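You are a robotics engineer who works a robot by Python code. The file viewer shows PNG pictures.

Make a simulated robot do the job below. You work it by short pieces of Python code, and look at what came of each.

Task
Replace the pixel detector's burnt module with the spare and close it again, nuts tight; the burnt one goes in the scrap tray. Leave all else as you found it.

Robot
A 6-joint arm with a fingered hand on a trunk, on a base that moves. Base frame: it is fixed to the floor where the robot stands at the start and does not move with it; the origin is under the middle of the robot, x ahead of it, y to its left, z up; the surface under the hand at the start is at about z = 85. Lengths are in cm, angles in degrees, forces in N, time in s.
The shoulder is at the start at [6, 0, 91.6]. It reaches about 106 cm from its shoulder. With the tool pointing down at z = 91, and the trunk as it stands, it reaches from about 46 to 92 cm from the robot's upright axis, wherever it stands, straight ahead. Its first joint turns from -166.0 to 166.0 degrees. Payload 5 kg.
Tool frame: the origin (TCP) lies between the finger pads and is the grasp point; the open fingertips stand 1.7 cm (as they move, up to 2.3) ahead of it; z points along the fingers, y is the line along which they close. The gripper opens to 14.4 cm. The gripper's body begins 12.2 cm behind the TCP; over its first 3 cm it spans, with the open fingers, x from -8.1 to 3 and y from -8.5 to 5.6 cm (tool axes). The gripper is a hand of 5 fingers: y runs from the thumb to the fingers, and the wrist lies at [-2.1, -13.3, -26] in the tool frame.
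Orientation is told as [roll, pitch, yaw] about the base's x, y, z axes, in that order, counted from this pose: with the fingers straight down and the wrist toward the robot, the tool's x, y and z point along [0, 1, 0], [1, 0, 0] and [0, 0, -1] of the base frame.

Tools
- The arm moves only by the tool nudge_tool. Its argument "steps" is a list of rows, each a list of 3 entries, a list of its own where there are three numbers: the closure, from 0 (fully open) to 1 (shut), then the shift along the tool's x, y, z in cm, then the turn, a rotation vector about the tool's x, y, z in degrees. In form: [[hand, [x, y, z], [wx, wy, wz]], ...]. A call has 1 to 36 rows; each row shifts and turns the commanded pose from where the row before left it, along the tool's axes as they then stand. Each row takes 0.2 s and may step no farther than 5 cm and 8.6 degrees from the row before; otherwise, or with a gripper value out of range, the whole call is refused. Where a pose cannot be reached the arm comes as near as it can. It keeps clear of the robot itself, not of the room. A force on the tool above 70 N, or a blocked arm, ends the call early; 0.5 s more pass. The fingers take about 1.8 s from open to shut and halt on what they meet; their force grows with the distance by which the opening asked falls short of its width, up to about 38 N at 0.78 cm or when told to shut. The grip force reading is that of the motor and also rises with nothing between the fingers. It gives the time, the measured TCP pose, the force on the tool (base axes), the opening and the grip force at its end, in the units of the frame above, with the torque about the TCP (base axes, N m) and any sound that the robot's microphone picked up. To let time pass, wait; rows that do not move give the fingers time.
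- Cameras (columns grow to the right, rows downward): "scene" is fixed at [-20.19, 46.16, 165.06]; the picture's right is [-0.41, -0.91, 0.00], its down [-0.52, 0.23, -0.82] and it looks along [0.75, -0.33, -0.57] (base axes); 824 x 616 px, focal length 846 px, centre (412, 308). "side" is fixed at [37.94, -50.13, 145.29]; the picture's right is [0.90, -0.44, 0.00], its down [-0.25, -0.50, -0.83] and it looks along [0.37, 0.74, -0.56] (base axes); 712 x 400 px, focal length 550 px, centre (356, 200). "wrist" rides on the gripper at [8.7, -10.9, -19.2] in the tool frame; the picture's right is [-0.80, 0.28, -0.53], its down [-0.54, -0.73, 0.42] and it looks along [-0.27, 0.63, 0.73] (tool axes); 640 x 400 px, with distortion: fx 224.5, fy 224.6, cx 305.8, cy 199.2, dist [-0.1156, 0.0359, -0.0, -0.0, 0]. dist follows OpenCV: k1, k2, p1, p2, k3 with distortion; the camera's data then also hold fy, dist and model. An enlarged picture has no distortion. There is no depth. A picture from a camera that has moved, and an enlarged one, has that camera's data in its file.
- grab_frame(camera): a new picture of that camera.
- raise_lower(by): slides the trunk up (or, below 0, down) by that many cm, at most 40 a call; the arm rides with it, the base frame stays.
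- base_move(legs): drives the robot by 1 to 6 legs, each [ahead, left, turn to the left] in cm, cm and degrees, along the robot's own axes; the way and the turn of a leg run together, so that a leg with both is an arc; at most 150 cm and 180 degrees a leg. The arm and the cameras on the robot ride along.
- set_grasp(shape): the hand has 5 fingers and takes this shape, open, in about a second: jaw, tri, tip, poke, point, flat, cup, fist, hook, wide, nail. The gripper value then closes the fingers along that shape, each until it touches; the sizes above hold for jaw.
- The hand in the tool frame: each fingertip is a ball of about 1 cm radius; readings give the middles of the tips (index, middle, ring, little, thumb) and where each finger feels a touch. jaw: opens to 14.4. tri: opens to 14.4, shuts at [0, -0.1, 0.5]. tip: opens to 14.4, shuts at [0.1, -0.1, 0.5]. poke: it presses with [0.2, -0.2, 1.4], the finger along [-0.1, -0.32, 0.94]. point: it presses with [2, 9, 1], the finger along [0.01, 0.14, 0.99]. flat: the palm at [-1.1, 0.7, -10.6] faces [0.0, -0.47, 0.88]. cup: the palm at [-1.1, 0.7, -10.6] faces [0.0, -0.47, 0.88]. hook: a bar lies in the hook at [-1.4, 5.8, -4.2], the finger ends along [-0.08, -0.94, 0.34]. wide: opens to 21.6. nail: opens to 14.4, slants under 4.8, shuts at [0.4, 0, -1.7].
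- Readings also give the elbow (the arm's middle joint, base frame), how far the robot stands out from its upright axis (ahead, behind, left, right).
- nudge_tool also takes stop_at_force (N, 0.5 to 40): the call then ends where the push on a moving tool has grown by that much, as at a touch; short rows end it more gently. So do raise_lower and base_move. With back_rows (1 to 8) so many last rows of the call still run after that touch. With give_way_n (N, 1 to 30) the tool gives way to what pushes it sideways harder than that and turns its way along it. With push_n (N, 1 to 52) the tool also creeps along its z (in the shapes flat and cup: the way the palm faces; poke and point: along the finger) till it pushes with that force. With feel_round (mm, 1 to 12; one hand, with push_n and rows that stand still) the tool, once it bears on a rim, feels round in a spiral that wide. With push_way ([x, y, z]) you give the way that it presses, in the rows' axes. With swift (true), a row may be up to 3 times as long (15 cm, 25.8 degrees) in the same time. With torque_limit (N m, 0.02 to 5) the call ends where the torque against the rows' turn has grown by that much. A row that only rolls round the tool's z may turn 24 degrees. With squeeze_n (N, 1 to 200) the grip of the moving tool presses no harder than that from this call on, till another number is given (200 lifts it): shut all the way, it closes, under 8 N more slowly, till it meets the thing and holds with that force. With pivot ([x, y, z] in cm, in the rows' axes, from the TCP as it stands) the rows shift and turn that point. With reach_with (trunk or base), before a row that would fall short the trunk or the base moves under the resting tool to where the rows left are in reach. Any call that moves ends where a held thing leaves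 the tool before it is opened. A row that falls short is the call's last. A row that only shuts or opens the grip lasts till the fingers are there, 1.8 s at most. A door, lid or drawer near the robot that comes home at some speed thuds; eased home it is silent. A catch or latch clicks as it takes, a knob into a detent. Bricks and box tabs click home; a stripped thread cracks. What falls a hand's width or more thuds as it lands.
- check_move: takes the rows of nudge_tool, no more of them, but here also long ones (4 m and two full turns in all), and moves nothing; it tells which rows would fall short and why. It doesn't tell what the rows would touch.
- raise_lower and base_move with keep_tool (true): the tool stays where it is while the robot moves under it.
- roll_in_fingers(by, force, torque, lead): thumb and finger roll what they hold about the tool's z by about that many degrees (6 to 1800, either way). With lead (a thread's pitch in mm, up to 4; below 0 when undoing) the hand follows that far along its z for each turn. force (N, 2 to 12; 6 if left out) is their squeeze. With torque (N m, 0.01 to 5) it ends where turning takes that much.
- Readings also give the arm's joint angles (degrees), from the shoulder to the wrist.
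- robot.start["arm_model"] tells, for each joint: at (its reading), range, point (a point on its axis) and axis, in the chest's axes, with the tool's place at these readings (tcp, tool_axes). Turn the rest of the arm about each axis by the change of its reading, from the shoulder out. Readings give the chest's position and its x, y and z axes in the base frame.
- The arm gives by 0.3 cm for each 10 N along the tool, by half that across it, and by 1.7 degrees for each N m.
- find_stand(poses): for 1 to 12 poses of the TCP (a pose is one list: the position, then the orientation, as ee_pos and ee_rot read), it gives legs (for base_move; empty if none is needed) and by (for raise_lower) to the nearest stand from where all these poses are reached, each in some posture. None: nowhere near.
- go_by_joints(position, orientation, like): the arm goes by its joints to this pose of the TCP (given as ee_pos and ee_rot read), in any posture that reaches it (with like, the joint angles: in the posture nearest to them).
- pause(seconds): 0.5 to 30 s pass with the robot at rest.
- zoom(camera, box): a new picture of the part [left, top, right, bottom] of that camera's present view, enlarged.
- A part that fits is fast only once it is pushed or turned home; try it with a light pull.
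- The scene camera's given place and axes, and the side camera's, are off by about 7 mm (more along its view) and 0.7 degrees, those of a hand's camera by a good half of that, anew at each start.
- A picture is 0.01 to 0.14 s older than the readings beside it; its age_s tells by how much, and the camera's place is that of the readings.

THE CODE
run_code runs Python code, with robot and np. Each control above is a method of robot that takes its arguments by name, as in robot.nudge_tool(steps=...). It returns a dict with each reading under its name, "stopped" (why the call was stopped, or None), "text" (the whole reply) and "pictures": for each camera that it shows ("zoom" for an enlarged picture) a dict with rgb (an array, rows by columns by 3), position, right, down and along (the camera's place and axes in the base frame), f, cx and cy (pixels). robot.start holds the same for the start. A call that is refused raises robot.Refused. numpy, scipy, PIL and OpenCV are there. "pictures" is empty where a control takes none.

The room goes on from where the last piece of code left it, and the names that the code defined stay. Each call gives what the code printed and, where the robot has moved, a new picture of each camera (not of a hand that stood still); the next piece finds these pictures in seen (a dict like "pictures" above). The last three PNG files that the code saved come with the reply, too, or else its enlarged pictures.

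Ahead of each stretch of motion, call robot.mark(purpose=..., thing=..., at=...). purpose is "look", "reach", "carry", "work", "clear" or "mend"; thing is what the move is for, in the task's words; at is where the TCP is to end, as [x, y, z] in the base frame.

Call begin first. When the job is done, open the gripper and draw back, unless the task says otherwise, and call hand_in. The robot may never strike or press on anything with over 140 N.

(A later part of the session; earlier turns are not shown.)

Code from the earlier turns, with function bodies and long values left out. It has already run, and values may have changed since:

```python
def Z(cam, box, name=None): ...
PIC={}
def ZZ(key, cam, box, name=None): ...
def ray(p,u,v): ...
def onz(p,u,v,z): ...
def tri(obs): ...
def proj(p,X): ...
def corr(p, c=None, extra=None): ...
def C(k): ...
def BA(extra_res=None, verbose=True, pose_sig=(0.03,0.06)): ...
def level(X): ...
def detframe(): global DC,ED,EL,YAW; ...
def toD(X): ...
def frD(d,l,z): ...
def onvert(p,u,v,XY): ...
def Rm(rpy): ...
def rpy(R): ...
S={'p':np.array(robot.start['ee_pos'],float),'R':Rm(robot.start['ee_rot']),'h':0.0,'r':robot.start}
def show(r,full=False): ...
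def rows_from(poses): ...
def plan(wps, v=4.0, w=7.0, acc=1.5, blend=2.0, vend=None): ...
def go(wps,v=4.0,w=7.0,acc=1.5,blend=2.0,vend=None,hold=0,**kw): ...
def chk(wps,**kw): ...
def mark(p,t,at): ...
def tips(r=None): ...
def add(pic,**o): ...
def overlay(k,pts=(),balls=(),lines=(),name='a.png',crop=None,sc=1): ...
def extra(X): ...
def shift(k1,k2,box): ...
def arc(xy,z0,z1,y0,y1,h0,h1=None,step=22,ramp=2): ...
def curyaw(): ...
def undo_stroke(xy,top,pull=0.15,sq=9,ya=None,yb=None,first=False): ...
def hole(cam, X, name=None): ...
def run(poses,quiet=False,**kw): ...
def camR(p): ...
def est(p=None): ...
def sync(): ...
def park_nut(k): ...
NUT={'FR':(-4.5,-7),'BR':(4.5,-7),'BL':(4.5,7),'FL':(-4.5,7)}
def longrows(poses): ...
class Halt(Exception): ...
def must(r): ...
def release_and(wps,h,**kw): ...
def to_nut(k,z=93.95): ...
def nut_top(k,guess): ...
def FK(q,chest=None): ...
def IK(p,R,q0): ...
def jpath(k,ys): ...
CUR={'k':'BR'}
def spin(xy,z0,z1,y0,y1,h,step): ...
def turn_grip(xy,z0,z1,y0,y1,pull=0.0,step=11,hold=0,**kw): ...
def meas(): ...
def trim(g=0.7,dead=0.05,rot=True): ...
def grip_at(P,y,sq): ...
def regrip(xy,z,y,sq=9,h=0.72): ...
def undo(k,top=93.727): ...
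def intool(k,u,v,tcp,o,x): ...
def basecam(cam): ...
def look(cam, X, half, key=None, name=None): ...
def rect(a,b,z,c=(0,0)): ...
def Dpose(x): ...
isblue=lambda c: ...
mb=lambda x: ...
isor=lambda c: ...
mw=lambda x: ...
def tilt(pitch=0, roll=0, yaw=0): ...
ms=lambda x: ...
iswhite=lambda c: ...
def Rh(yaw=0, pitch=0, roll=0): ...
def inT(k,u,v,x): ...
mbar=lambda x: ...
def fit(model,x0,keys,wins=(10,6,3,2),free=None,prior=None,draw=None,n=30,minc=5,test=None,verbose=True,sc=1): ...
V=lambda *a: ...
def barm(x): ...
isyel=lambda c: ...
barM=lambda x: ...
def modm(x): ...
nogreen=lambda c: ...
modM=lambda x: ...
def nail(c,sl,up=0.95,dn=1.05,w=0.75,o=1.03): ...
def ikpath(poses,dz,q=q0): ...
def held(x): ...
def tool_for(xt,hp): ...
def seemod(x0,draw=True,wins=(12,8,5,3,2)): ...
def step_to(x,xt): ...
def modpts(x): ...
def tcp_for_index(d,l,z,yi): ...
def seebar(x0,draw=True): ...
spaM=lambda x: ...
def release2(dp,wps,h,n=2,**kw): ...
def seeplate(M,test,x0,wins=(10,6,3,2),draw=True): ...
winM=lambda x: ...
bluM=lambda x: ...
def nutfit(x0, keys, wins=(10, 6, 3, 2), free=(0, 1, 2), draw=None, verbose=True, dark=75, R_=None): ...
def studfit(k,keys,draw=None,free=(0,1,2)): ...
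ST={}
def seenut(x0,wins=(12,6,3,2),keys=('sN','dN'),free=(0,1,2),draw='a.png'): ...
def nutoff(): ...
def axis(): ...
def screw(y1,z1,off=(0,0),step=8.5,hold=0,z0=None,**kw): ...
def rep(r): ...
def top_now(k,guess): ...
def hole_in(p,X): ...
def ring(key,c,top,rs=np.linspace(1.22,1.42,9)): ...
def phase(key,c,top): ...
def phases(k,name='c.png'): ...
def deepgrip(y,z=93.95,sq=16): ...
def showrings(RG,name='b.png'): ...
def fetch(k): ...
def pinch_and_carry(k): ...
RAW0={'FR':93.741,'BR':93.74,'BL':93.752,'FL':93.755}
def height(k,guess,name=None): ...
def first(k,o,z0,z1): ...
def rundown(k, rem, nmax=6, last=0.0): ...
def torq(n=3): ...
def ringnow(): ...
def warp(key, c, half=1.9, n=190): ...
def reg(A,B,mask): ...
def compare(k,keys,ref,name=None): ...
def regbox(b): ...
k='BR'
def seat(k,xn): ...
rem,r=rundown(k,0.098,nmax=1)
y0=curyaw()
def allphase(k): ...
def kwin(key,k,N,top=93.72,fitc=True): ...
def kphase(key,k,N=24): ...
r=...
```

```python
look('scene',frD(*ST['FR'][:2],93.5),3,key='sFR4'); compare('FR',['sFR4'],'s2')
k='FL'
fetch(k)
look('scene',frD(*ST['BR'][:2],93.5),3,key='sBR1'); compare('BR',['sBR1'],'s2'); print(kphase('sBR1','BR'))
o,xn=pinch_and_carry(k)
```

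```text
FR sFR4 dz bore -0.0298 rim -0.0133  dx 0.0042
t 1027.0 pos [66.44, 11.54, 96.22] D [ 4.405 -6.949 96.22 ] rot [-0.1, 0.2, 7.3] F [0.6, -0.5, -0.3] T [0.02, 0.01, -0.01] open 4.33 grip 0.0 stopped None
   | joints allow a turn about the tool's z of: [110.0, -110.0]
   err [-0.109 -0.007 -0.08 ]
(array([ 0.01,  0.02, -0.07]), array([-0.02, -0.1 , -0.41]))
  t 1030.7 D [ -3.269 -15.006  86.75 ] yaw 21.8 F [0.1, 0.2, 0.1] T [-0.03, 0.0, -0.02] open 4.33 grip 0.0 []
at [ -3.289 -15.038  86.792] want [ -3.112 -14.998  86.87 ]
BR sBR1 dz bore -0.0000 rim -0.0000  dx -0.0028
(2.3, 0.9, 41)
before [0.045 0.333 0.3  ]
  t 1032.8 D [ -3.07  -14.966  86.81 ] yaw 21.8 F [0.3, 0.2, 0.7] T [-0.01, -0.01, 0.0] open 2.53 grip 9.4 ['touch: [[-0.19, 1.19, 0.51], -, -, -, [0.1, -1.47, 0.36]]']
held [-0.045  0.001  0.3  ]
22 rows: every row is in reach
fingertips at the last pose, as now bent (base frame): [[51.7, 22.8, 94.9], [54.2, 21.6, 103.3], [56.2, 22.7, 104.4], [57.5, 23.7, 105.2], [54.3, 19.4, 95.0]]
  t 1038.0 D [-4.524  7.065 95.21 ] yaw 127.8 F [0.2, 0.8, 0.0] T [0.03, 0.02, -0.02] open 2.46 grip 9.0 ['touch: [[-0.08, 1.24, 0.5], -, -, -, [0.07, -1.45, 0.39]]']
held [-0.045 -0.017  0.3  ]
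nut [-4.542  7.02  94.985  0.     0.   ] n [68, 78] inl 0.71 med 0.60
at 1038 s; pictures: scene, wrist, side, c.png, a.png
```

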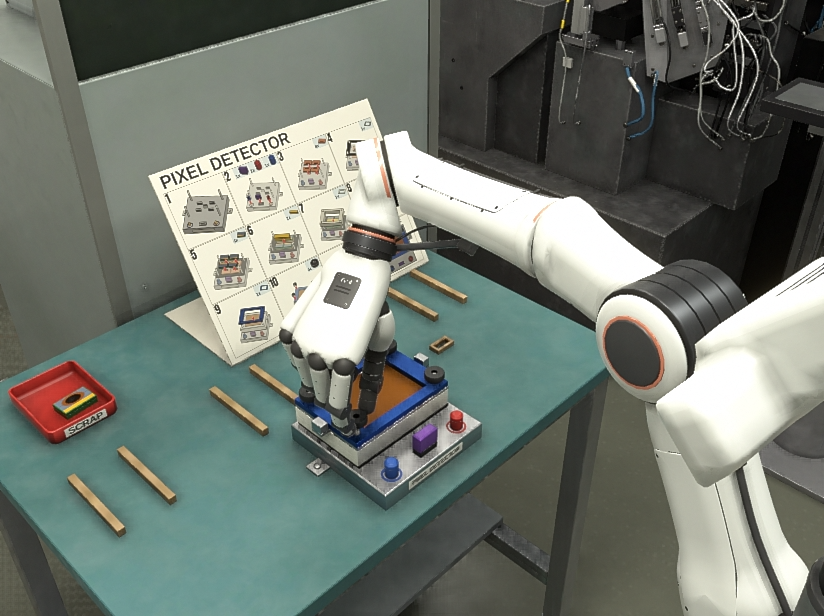

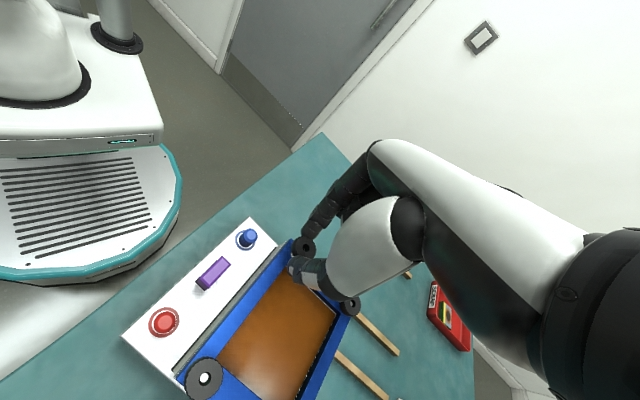

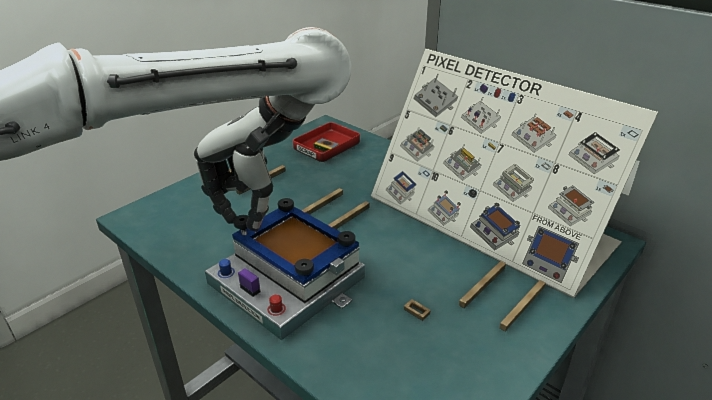

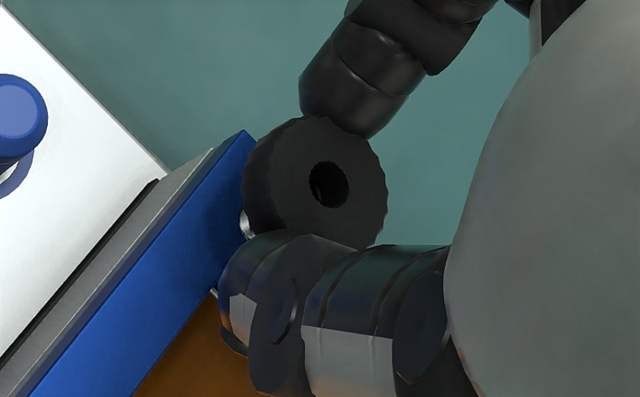

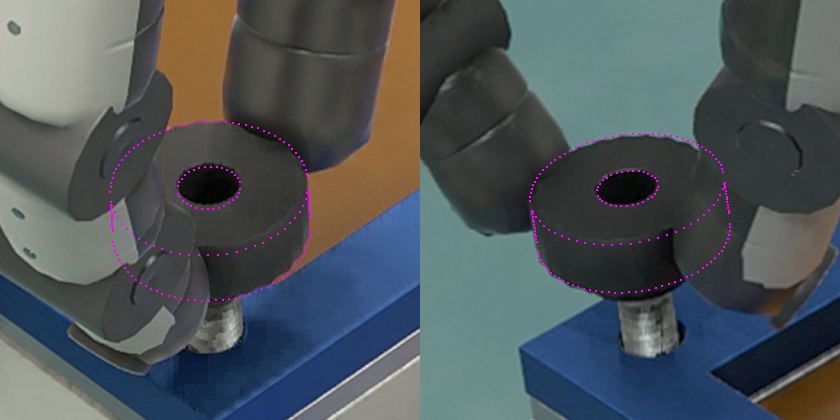

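```python
xn=seat(k,xn)
look('side',frD(*ST['FR'][:2],93.5),3,key='dFR5'); compare('FR',['dFR5'],'d7')
```

```text
t 1040.0 D [-4.489  7.18  94.44 ] yaw 127.8 F [-1.8, -0.7, 1.6] T [0.01, 0.0, 0.03] open 2.45 grip 9.3 ['touch: [[-0.08, 1.14, 0.46], -, -, -, [0.06, -1.44, 0.47]]']
nut [-4.506  7.016 94.187  0.     0.   ] n [49, 77] inl 0.72 med 0.43
[-0.95, -0.2, 1.48] [-4.522  7.05  94.515] (94.258, 30.0, np.float64(0.0)) (94.208, 23.2, np.float64(0.5))
FR dFR5 dz bore -0.0123 rim -0.0008  dx 0.0197
at 1040 s; pictures: scene, wrist, side, c.png, a.png
```

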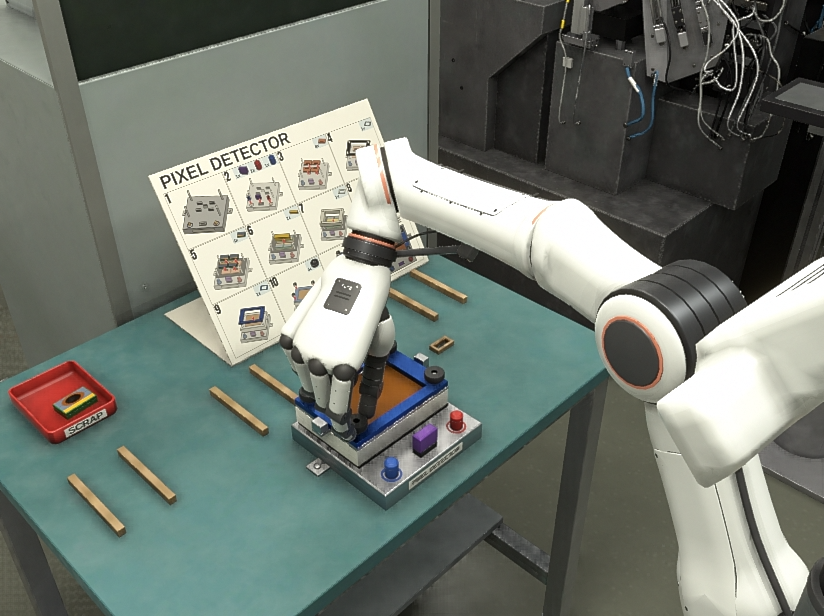

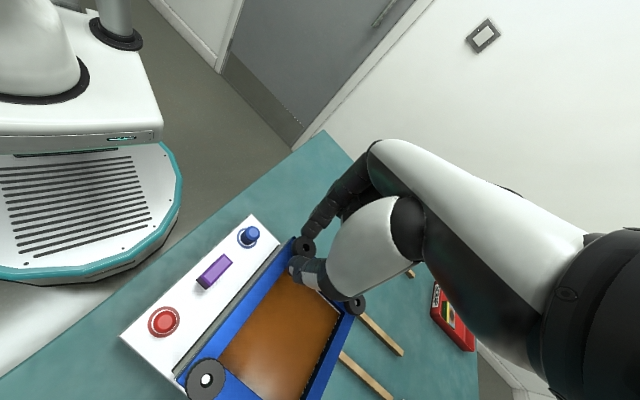

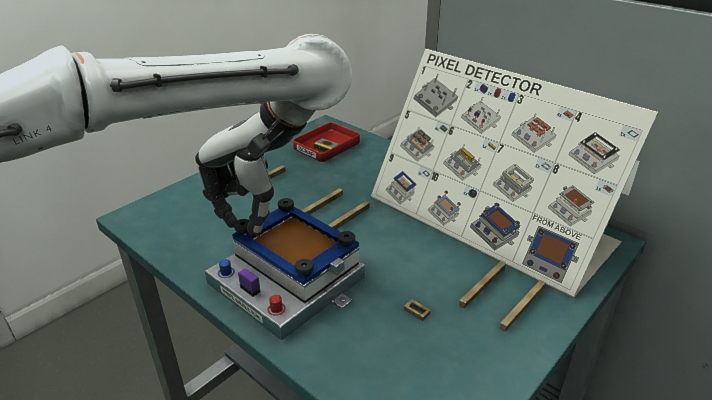

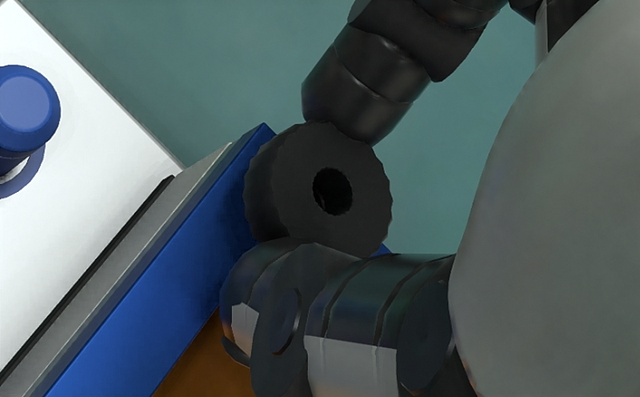

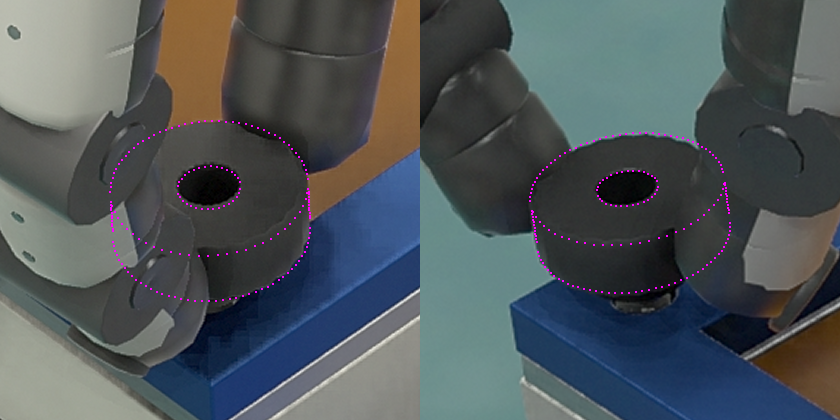

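```python
r=first(k,o,94.40,94.28)
a,b=height(k,94.19); print(a,b)
rem=a[0]-RAW0[k] if a[1]>25 else None; print(rem)
if not r['stopped'] and rem is not None and rem<0.475:
    rem,r=rundown(k,rem,nmax=5); print(rem)
```

```text
t 1046.7 D [-4.427  6.93  94.32 ] yaw -106.3 F [0.5, -1.4, 0.5] T [-0.04, 0.01, 0.02] open 2.03 grip 8.8 ['touch: [[-0.09, 1.38, 0.6], -, -, -, [0.13, -1.4, 0.44]]']
233.99999999999997 expect 94.174 ((94.195, 53.4, np.float64(0.0)), (94.254, 7.7, np.float64(-1.5)))
(94.196, 53.3, np.float64(0.0)) (94.256, 7.9, np.float64(-2.5))
0.4410000000000025
   regrip e [ 0.18  0.12 -0.03] F [0.1, 1.3, -0.3] open 2.31 grip 8.8
  t 1060.6 D [-4.498  7.022 94.43 ] yaw -106.3 F [-2.4, -2.1, 0.2] T [-0.04, -0.01, 0.03] open 2.17 grip 9.2 ['touch: [[0.01, 1.27, 0.56], -, -, -, [0.07, -1.32, 0.5]]']
0 ang 467.99999999999994 expect 0.360 seen 0.3569999999999993 (94.112, 52.7, np.float64(0.0)) (94.243, 7.4, np.float64(4.0))
   regrip e [0.08 0.05 0.07] F [-0.3, 1.1, 0.4] open 1.91 grip 9.1
  t 1074.5 D [-4.474  7.002 94.52 ] yaw -106.2 F [-1.0, -3.0, 0.4] T [-0.01, 0.02, 0.0] open 1.94 grip 8.7 ['touch: [[0.11, 1.26, 0.64], -, -, -, [0.07, -1.33, 0.65]]']
1 ang 701.9999999999999 expect 0.277 seen 0.28000000000000114 (94.035, 52.9, np.float64(0.0)) (94.256, 7.7, np.float64(0.0))
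   regrip e [-0.06  0.05  0.25] F [0.5, 0.1, 0.7] open 1.93 grip 2.4
  t 1088.1 D [-4.459  6.985 94.16 ] yaw -106.6 F [-1.0, -1.5, -0.6] T [0.0, 0.06, 0.02] open 2.09 grip 8.9 ['touch: [[0.15, 1.29, 0.58], -, -, -, [0.04, -1.29, 0.43]]']
2 ang 935.9999999999999 expect 0.197 seen 0.19700000000000273 (93.952, 53.0, np.float64(0.0)) (93.943, 6.5, np.float64(-4.0))
   regrip e [ 0.01 -0.01  0.01] F [-0.8, 1.1, -0.5] open 2.1 grip 9.3
  t 1102.1 D [-4.463  6.922 94.44 ] yaw -106.3 F [-1.2, -4.0, 0.3] T [0.01, 0.01, 0.05] open 2.23 grip 9.3 ['touch: [[0.12, 1.2, 0.69], -, -, -, [-0.04, -1.38, 0.73]]']
3 ang 1169.9999999999998 expect 0.116 seen 0.12100000000000932 (93.876, 54.5, np.float64(0.0)) (94.147, 6.0, np.float64(-4.0))
   regrip e [0.06 0.13 0.11] F [1.9, 0.0, 0.4] open 2.08 grip 8.5
  t 1116.3 D [-4.531  6.992 94.32 ] yaw -106.4 F [-1.5, -3.2, 1.8] T [-0.03, 0.0, -0.04] open 2.04 grip 8.7 ['touch: [[0.18, 1.26, 0.72], -, -, -, [0.09, -1.3, 0.67]]']
4 ang 1403.9999999999998 expect 0.037 seen 0.043000000000006366 (93.798, 53.2, np.float64(0.0)) (94.068, 4.2, np.float64(-4.0))
0.04010156250000598
at 1116 s; pictures: scene, wrist, side, a.png
```

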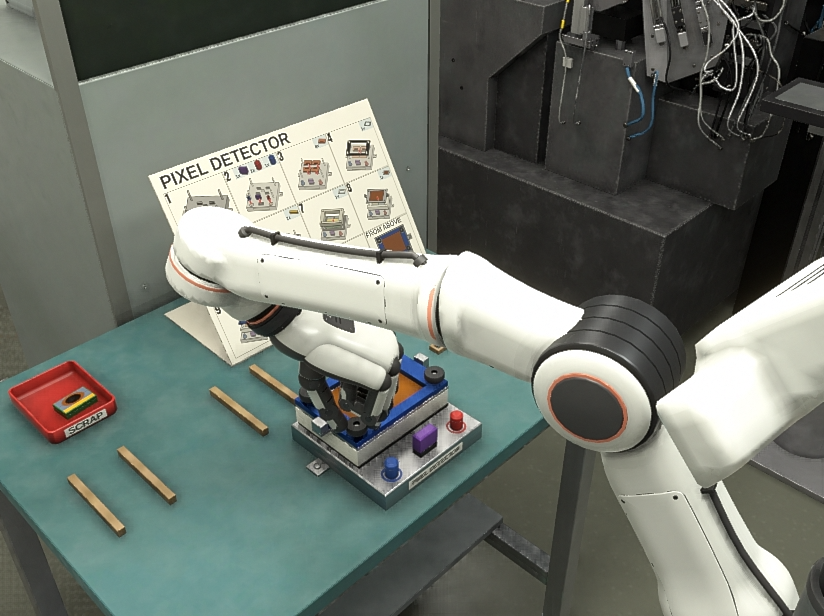

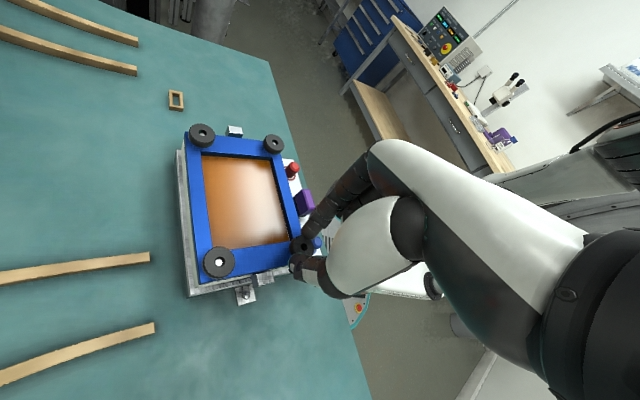

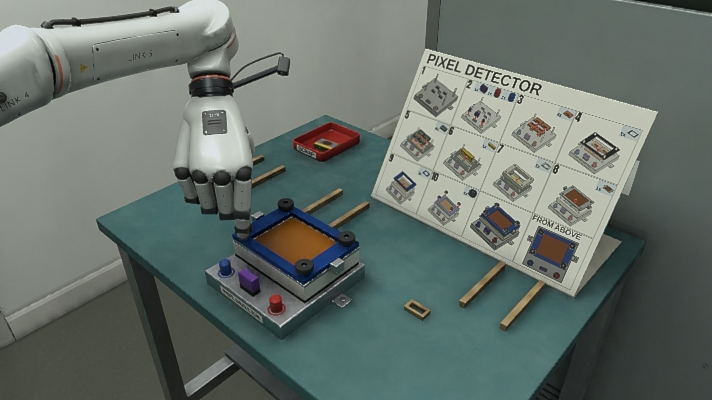

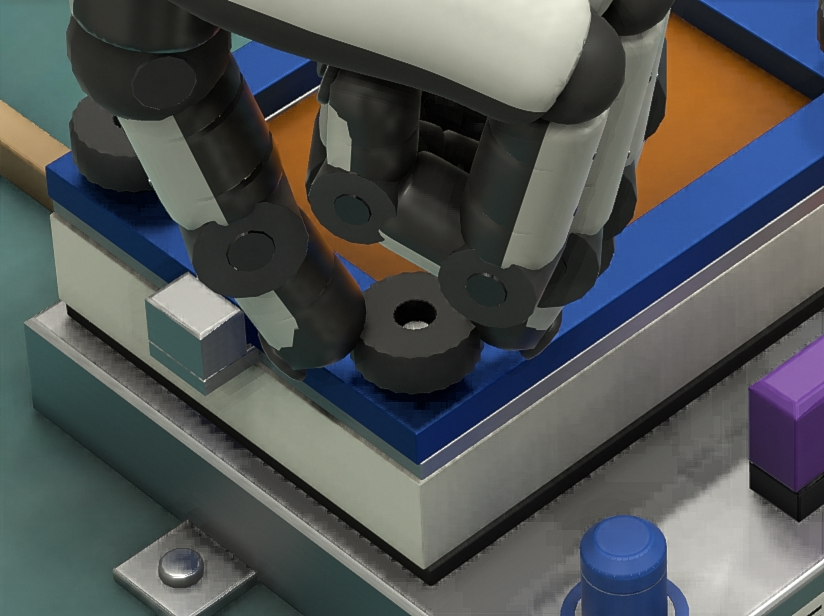

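```python
r=deepgrip(127,z=94.08,sq=16)
y0=curyaw()
r=screw(60,94.08,z0=94.08,step=6,torque_limit=0.16,stop_at_force=15) if False else None
ps=spin(axis(),94.08,94.08,y0,-48,1.0,5.0)
ps=[(q-[0,0,float(np.interp(-rpy(Q)[2],[-50,0],[0,0.1]))],Q,h) for q,Q,h in ps]; print(len(ps))
r=run(ps[:36],quiet=True,torque_limit=0.17,stop_at_force=15); rep(r)
print('turned',y0-curyaw(),torq(2),allphase(k))
```

```text
t 1122.2 D [-4.706  7.04  94.02 ] yaw 126.4 F [0.4, 0.3, 1.7] T [0.03, -0.05, -0.01] open 4.25 grip 0.0 []
  t 1124.5 D [-4.723  7.079 94.02 ] yaw 126.3 F [-0.9, 1.7, -0.6] T [-0.03, 0.0, -0.04] open 2.29 grip 16.4 ['touch: [[0.23, 1.18, 0.48], -, -, -, [-0.09, -1.45, 0.43]]']
37
t 1132.2 pos [53.16, 21.28, 94.04] D [-4.344  7.004 94.04 ] rot [0.6, -0.2, -36.9] F [2.3, -1.6, 0.0] T [-0.01, 0.01, 0.19] open 2.15 grip 15.8 stopped stopped in row 35: the torque grew by the amount asked; the commanded pose is now the measured one
   | touch: [[0.01, 1.31, 0.52], -, -, -, [-0.14, -1.24, 0.49]]
   | joints allow a turn about the tool's z of: [90.0, -170.0]
   | stopped in row 35: the torque grew by the amount asked; the commanded pose is now the measured one
   err [0.149 0.045 0.06 ]
  t 1132.2 D [-4.344  7.004 94.04 ] yaw -36.9 F [2.3, -1.6, 0.0] T [-0.01, 0.01, 0.19] open 2.15 grip 15.8 ['touch: [[0.01, 1.31, 0.52], -, -, -, [-0.14, -1.24, 0.49]]']
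turned 163.92191828753832 (0.203, [0.19, 0.21, 0.21]) [(-4.1, 0.63, 4), (1.1, 1.0, 1), (2.5, 0.99, 4)]
at 1133 s; pictures: scene, wrist, side, a.png, b.png, c.png
```

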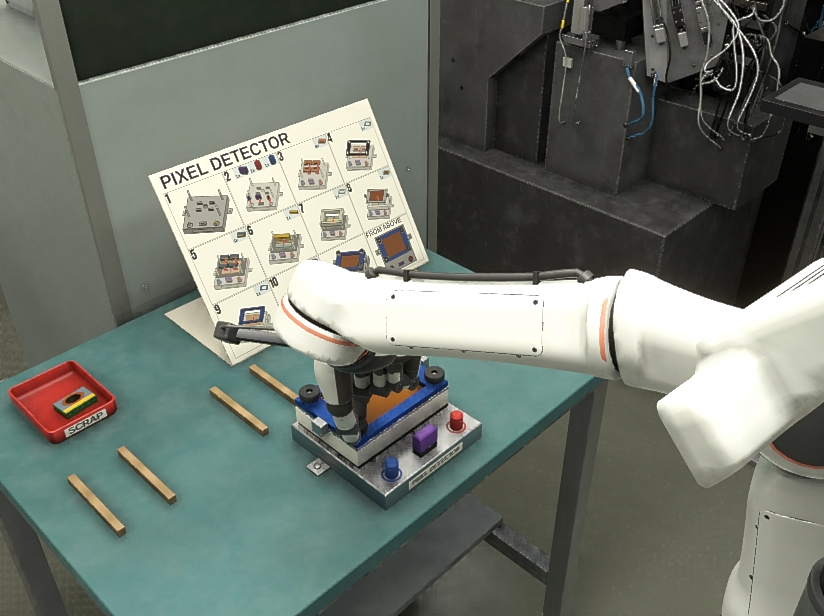

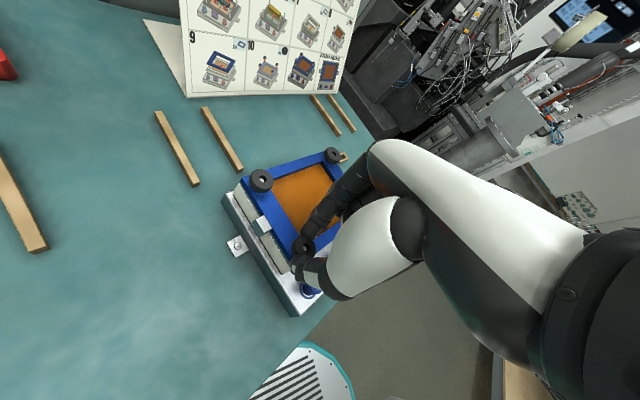

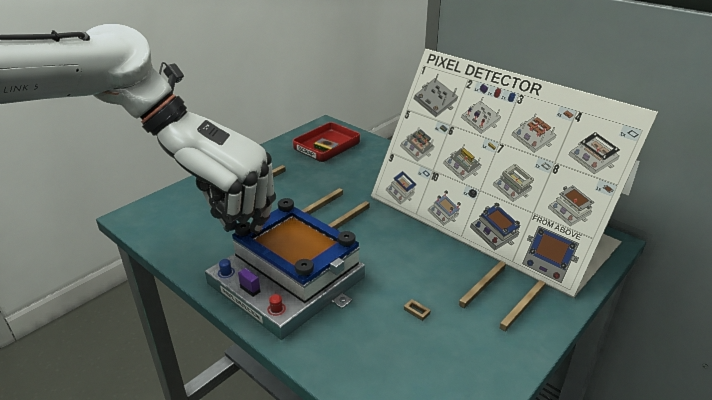

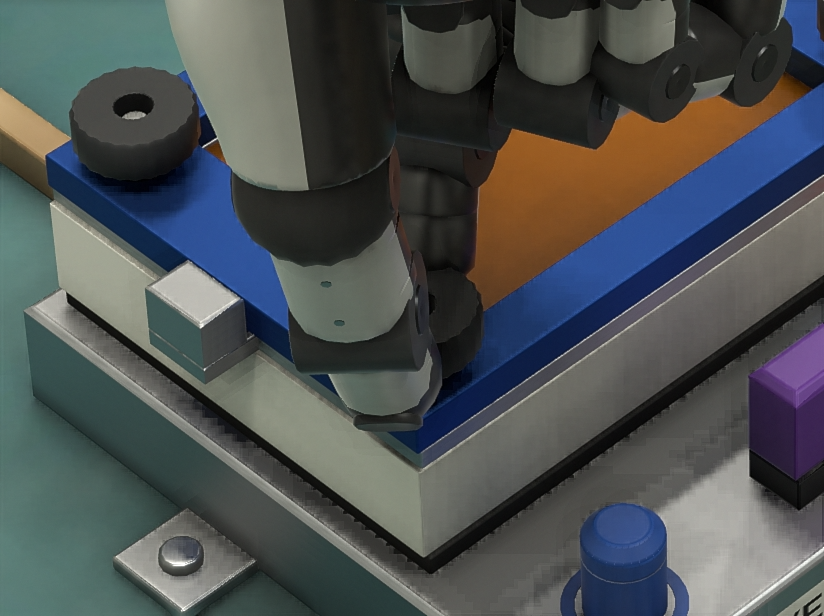

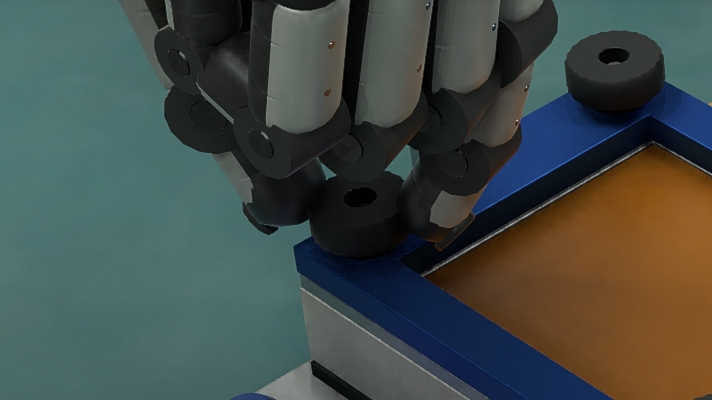

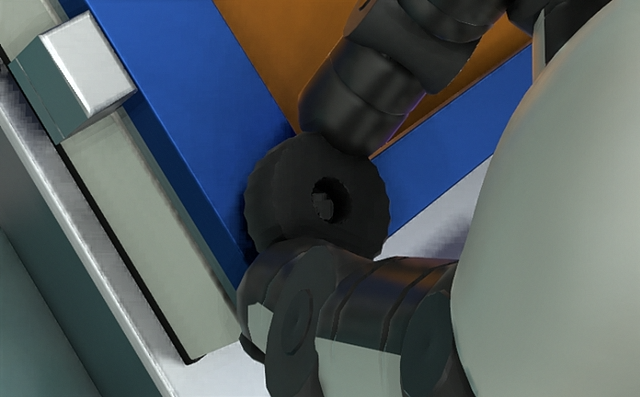

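```python
r=screw(curyaw()-8,94.0,step=2.5,torque_limit=0.1,hold=1,stop_at_force=15); rep(r); t=torq(3); print(curyaw(),t,allphase(k))
```

```text
t 1134.3 D [-4.589  6.983 94.11 ] yaw -44.7 F [3.3, -1.2, 0.0] T [0.04, -0.01, 0.29] open 2.15 grip 16.1 ['touch: [[-0.04, 1.29, 0.62], -, -, -, [0.1, -1.31, 0.58]]']
-44.92191828753831 (0.27, [0.29, 0.25, 0.28, 0.26]) [(-6.5, 1.0, 3), (-6.3, 0.99, 8), (-6.5, 1.0, 2)]
at 1136 s; pictures: scene, wrist, side, a.png, b.png, c.png
```

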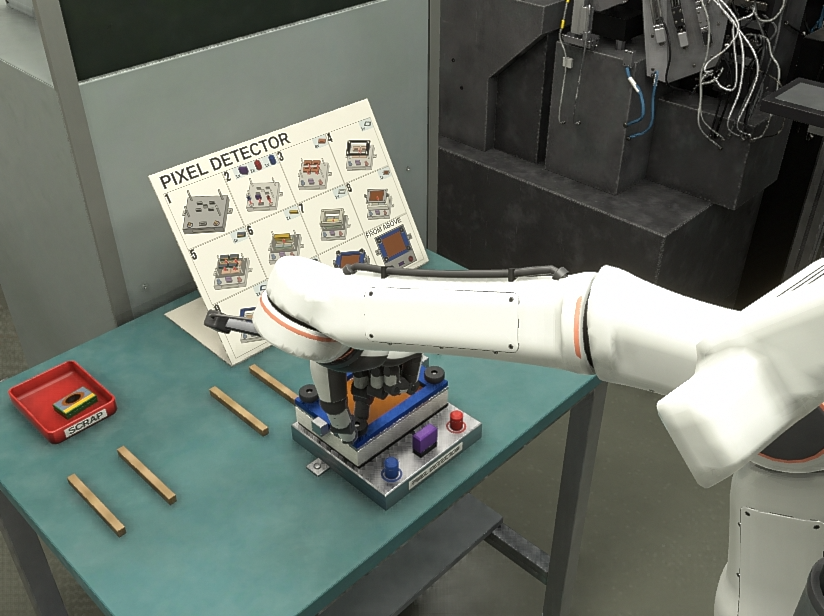

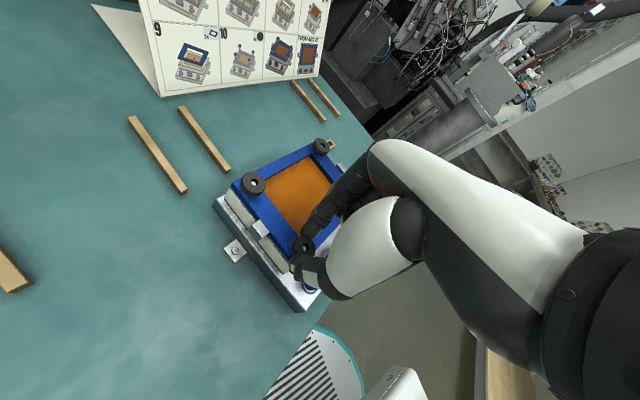

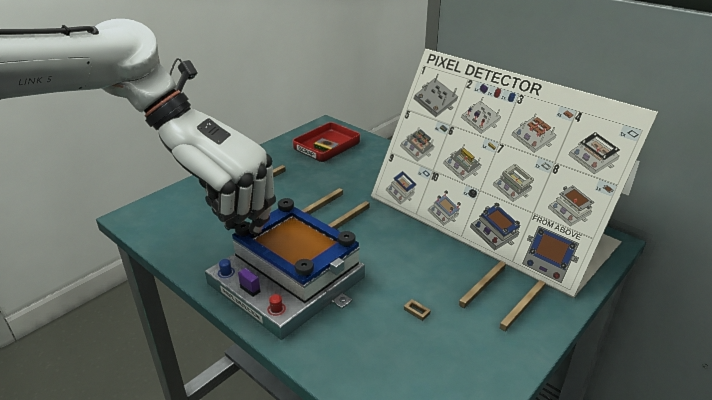

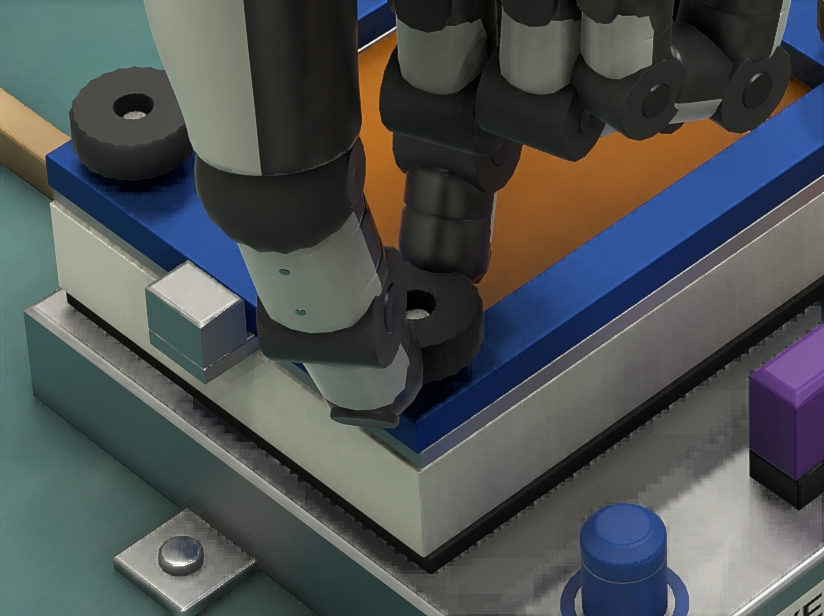

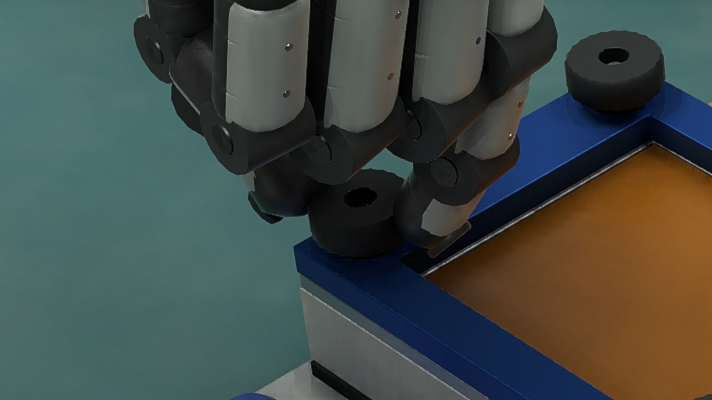

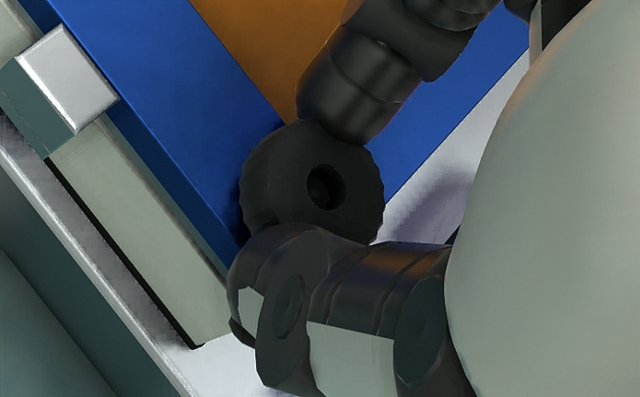

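```python
def recheck(k,y,yend):
    p=toD(S['p']); y0=curyaw(); CUR['k']=k
    mark('clear','nut',frD(p[0],p[1],96.5))
    release2([0,0,0.05],[(frD(p[0],p[1],96.0),None,0.70)],0.70,n=2,v=2,acc=1.2,vend=3,hold=0)
    tgt=frD(*ST[k][:2],94.0); q=toD(tgt); Ry=Rm([0,0,y])
    mark('reach','nut',tgt)
    u=(q-p)[:2]; u=u/np.linalg.norm(u)
    wps=[(frD(p[0]+1.2*u[0],p[1]+1.2*u[1],96.8),Rm([0,0,y0+0.12*(y-y0)]),None),(frD(q[0],q[1],96.8),Ry,None),(frD(q[0],q[1],95.3),Ry,0.70)]
    must(go(wps,v=2.5,w=7,acc=1.0,blend=1.0,vend=0.6,hold=0,quiet=True)); print(trim())
    must(go([(tgt,Ry,0.71)],v=0.5,acc=0.4,vend=0.2,stop_at_force=6,hold=1,quiet=True)); rep(S['r'])
    e=meas()[0]-tgt; g=tgt-np.clip(0.6*e,-0.12,0.12)
    mark('work','nut',tgt)
    must(run([(g,Ry,0.73)]+[(g,Ry,1.0)]*4,quiet=True,squeeze_n=16)); rep(S['r'])
    if S['r']['grip_force']<13: rep(must(run([(g,Ry,1.0)]*2,quiet=True)))
    print('before',allphase(k))
    ps=[(g,Rm([0,0,a]),1.0) for a in np.arange(y-2,yend,-2.0)]
    r=run(ps,quiet=True,torque_limit=0.23,stop_at_force=15); rep(r)
    print('turned',y-curyaw(),torq(3),allphase(k))
recheck('BL',25,-15)
```

```text
t 1138.5 pos [53.05, 21.3, 95.84] D [-4.439  7.063 95.84 ] rot [0.0, 0.3, -45.4] F [-0.4, -0.7, -0.2] T [-0.02, 0.03, -0.02] open 4.18 grip 0.0 stopped None
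   | joints allow a turn about the tool's z of: [70.0, -180.0]
   err [ 0.039  0.065 -0.16 ]
(array([ 0.18, -0.24, -0.02]), array([-0.01,  0.15, -0.35]))
  t 1143.1 D [ 4.605  6.97  93.96 ] yaw 24.7 F [0.7, -0.2, -0.3] T [-0.01, 0.0, -0.02] open 4.15 grip 0.0 []
  t 1145.4 D [ 4.545  7.09  94.18 ] yaw 24.7 F [-0.5, 2.3, 0.6] T [-0.01, 0.03, -0.04] open 1.99 grip 7.1 ['touch: [[-0.17, 1.29, 0.64], -, -, -, [-0.23, -1.54, 0.64]]']
  t 1146.0 D [ 4.545  7.09  94.17 ] yaw 24.7 F [-0.8, 2.6, 1.2] T [-0.02, -0.02, 0.0] open 2.01 grip 7.4 ['touch: [[-0.18, 1.32, 0.67], -, -, -, [-0.18, -1.48, 0.49]]']
before [(3.8, 1.0, 3), (3.4, 0.99, 11), (4.0, 0.99, 8)]
  t 1151.7 D [ 4.532  7.085 94.15 ] yaw -12.8 F [2.9, 0.5, 2.8] T [0.05, -0.01, 0.17] open 1.99 grip 16.0 ['touch: [[0.04, 1.31, 0.62], -, -, -, [-0.02, -1.31, 0.51]]']
turned 38.0 (0.182, [0.17, 0.19, 0.17, 0.2]) [None, (4.7, 0.96, 12), None]
at 1153 s; pictures: scene, wrist, side, a.png, b.png, c.png
```

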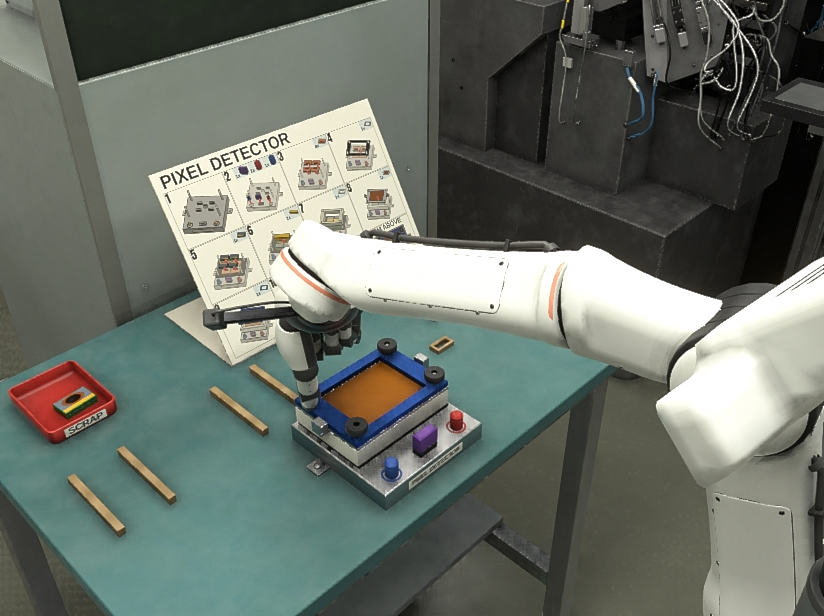

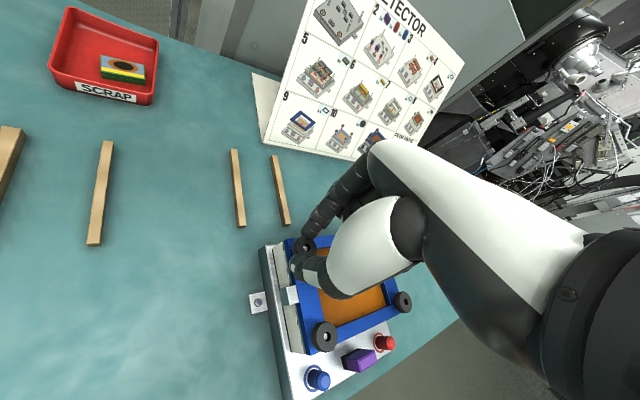

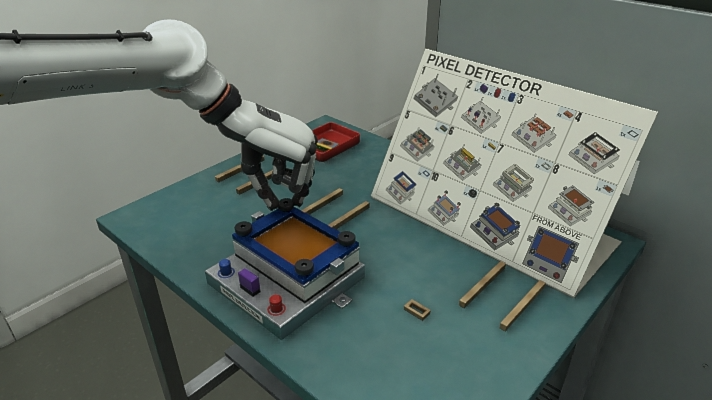

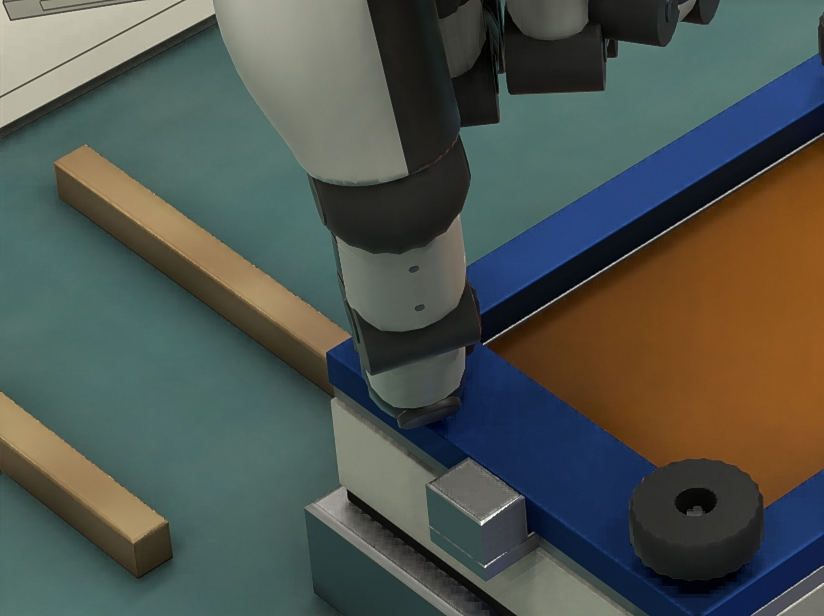

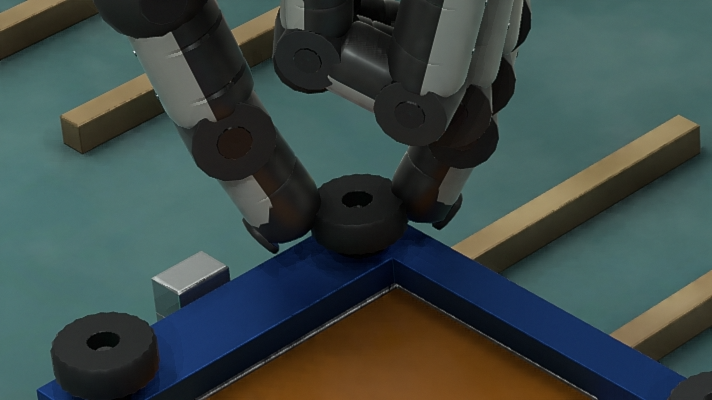

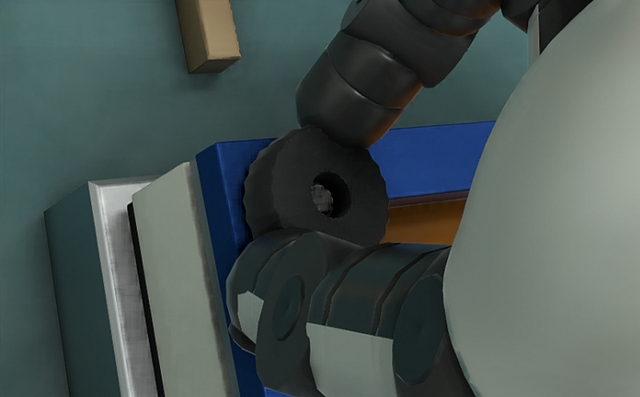

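```python
def nudge_turn(dy,tl=0.1):
    y=curyaw(); n=int(np.ceil(dy/2.5)); ps=[(S['p'].copy(),Rm([0,0,y-dy*(i+1)/n]),1.0) for i in range(n)]
    r=run(ps+[ps[-1]],quiet=True,torque_limit=tl,stop_at_force=15); rep(r); t=torq(3); print(curyaw(),t,allphase(CUR['k'])); return t[0]
t=nudge_turn(7)
print(hole_in(PIC['dN'],frD(*NUT['BL'],93.73)))
look('scene',frD(*ST['FR'][:2],93.5),3,key='sFR6'); compare('FR',['sFR6'],'s2')
look('scene',frD(*ST['FL'][:2],93.5),3,key='sFL6'); compare('FL',['sFL6'],'s1'); print(kphase('sFL6','FL'))
```

```text
t 1154.3 D [ 4.575  7.111 94.15 ] yaw -20.0 F [3.1, -2.0, 2.9] T [-0.01, -0.04, 0.25] open 1.99 grip 15.7 ['touch: [[0.1, 1.36, 0.61], -, -, -, [0.13, -1.32, 0.52]]']
-19.999999999999996 (0.24, [0.25, 0.25, 0.23, 0.23]) [None, (0.9, 0.99, 13), None]
(93.732, 25.4, np.float64(-0.5))
FR sFR6 dz bore -0.0000 rim -0.0004  dx -0.0000
FL sFL6 dz bore -0.0302 rim -0.0075  dx 0.0065
(-5.3, 0.91, 30)
at 1156 s; pictures: scene, wrist, side, a.png, b.png, c.png
```

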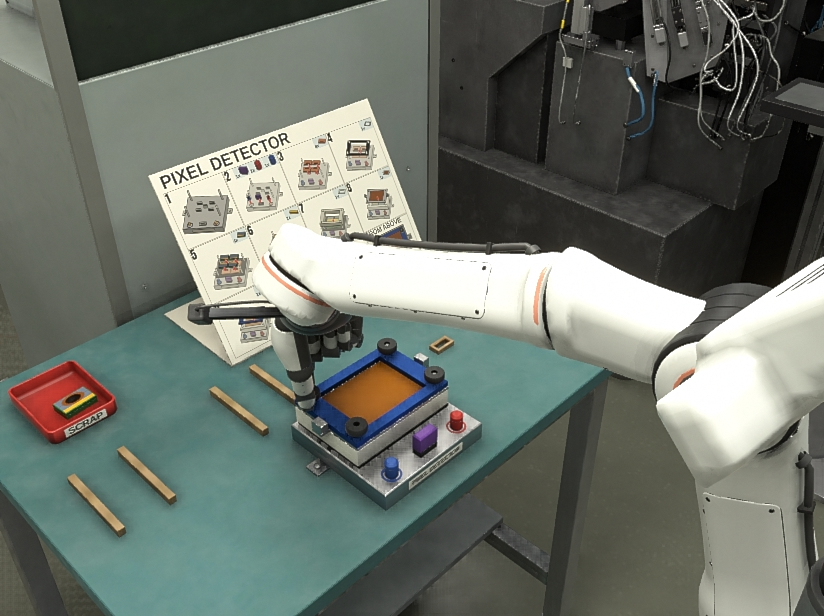

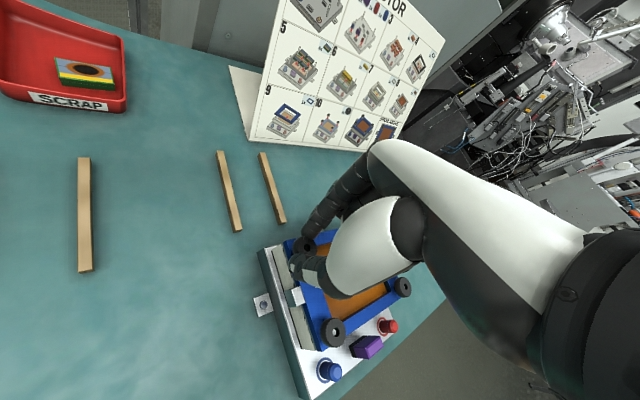

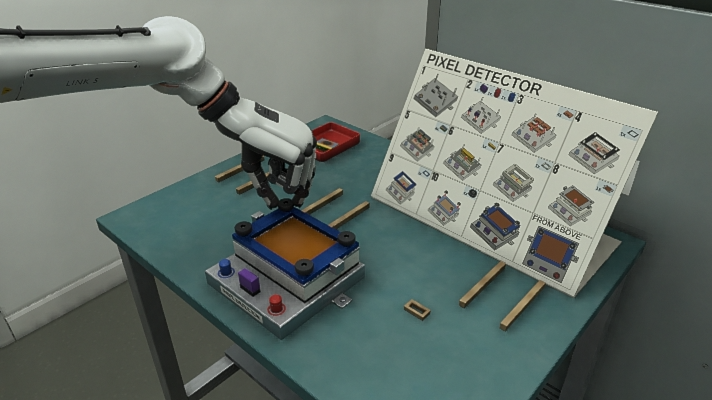

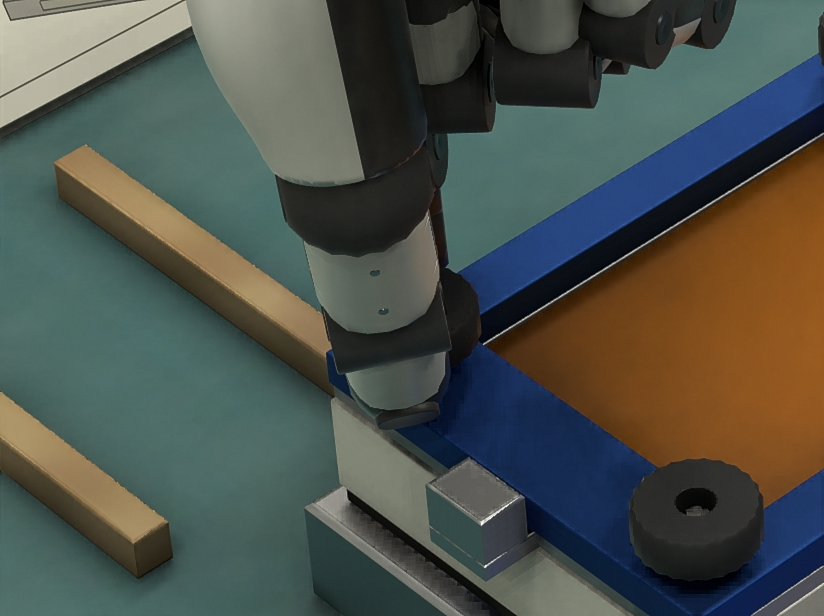

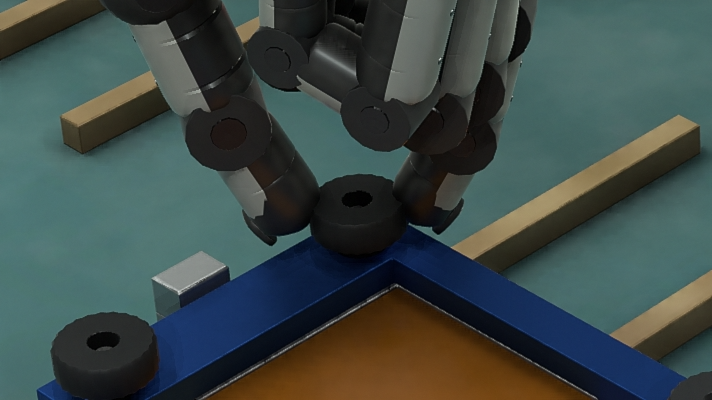

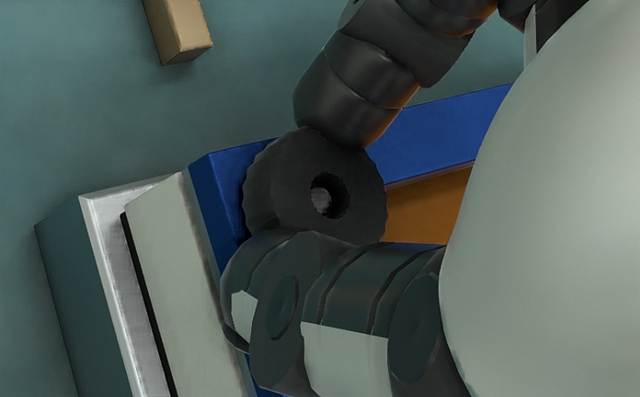

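```python
t=nudge_turn(4)
def recheck(k,y):
    p=toD(S['p']); y0=curyaw(); CUR['k']=k
    mark('clear','nut',frD(p[0],p[1],96.5))
    release2([0,0,0.05],[(frD(p[0],p[1],96.0),None,0.70)],0.70,n=2,v=2,acc=1.2,vend=3,hold=0)
    tgt=frD(*ST[k][:2],93.97); q=toD(tgt); Ry=Rm([0,0,y])
    mark('reach','nut',tgt)
    u=(q-p)[:2]; u=u/np.linalg.norm(u)
    wps=[(frD(p[0]+1.2*u[0],p[1]+1.2*u[1],96.8),Rm([0,0,y0+0.12*(y-y0)]),None),(frD(q[0],q[1],96.8),Ry,None),(frD(q[0],q[1],95.3),Ry,0.70)]
    must(go(wps,v=2.8,w=7,acc=1.0,blend=1.0,vend=0.6,hold=0,quiet=True)); print(trim(g=0.5))
    must(go([(tgt,Ry,0.71)],v=0.5,acc=0.4,vend=0.2,stop_at_force=6,hold=1,quiet=True)); rep(S['r'])
    print(toD(meas()[0]),nutoff(),allphase(k))
recheck('FR',35)
```

```text
t 1156.7 D [ 4.603  7.1   94.17 ] yaw -24.1 F [2.3, -2.4, 1.8] T [0.01, 0.0, 0.27] open 1.99 grip 15.6 ['touch: [[0.02, 1.35, 0.6], -, -, -, [0.14, -1.3, 0.63]]']
-23.999999999999996 (0.273, [0.27, 0.28, 0.28, 0.26]) [(-3.5, 0.8, 2), (-1.7, 0.99, 11), (-3.5, 1.0, 2)]
t 1160.3 pos [61.34, 24.64, 96.23] D [ 4.499  7.109 96.23 ] rot [0.1, 0.0, -24.4] F [0.1, 0.0, -0.5] T [0.0, 0.05, 0.02] open 4.6 grip 0.0 stopped None
   | joints allow a turn about the tool's z of: [70.0, -150.0]
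   err [0.052 0.044 0.23 ]
(array([-0.17,  0.08, -0.03]), array([ 0.12, -0.16, -0.07]))
  t 1165.4 D [-4.478 -7.048 94.01 ] yaw 34.9 F [-0.2, -0.2, 0.4] T [0.03, -0.01, -0.01] open 4.01 grip 0.0 []
[-4.455 -7.019 94.028] [ 0.01  -0.012  0.3  ] [(2.9, 0.91, 27), (2.5, 0.92, 28), (2.8, 0.94, 22)]
at 1165 s; pictures: scene, wrist, side, a.png, b.png, c.png
```

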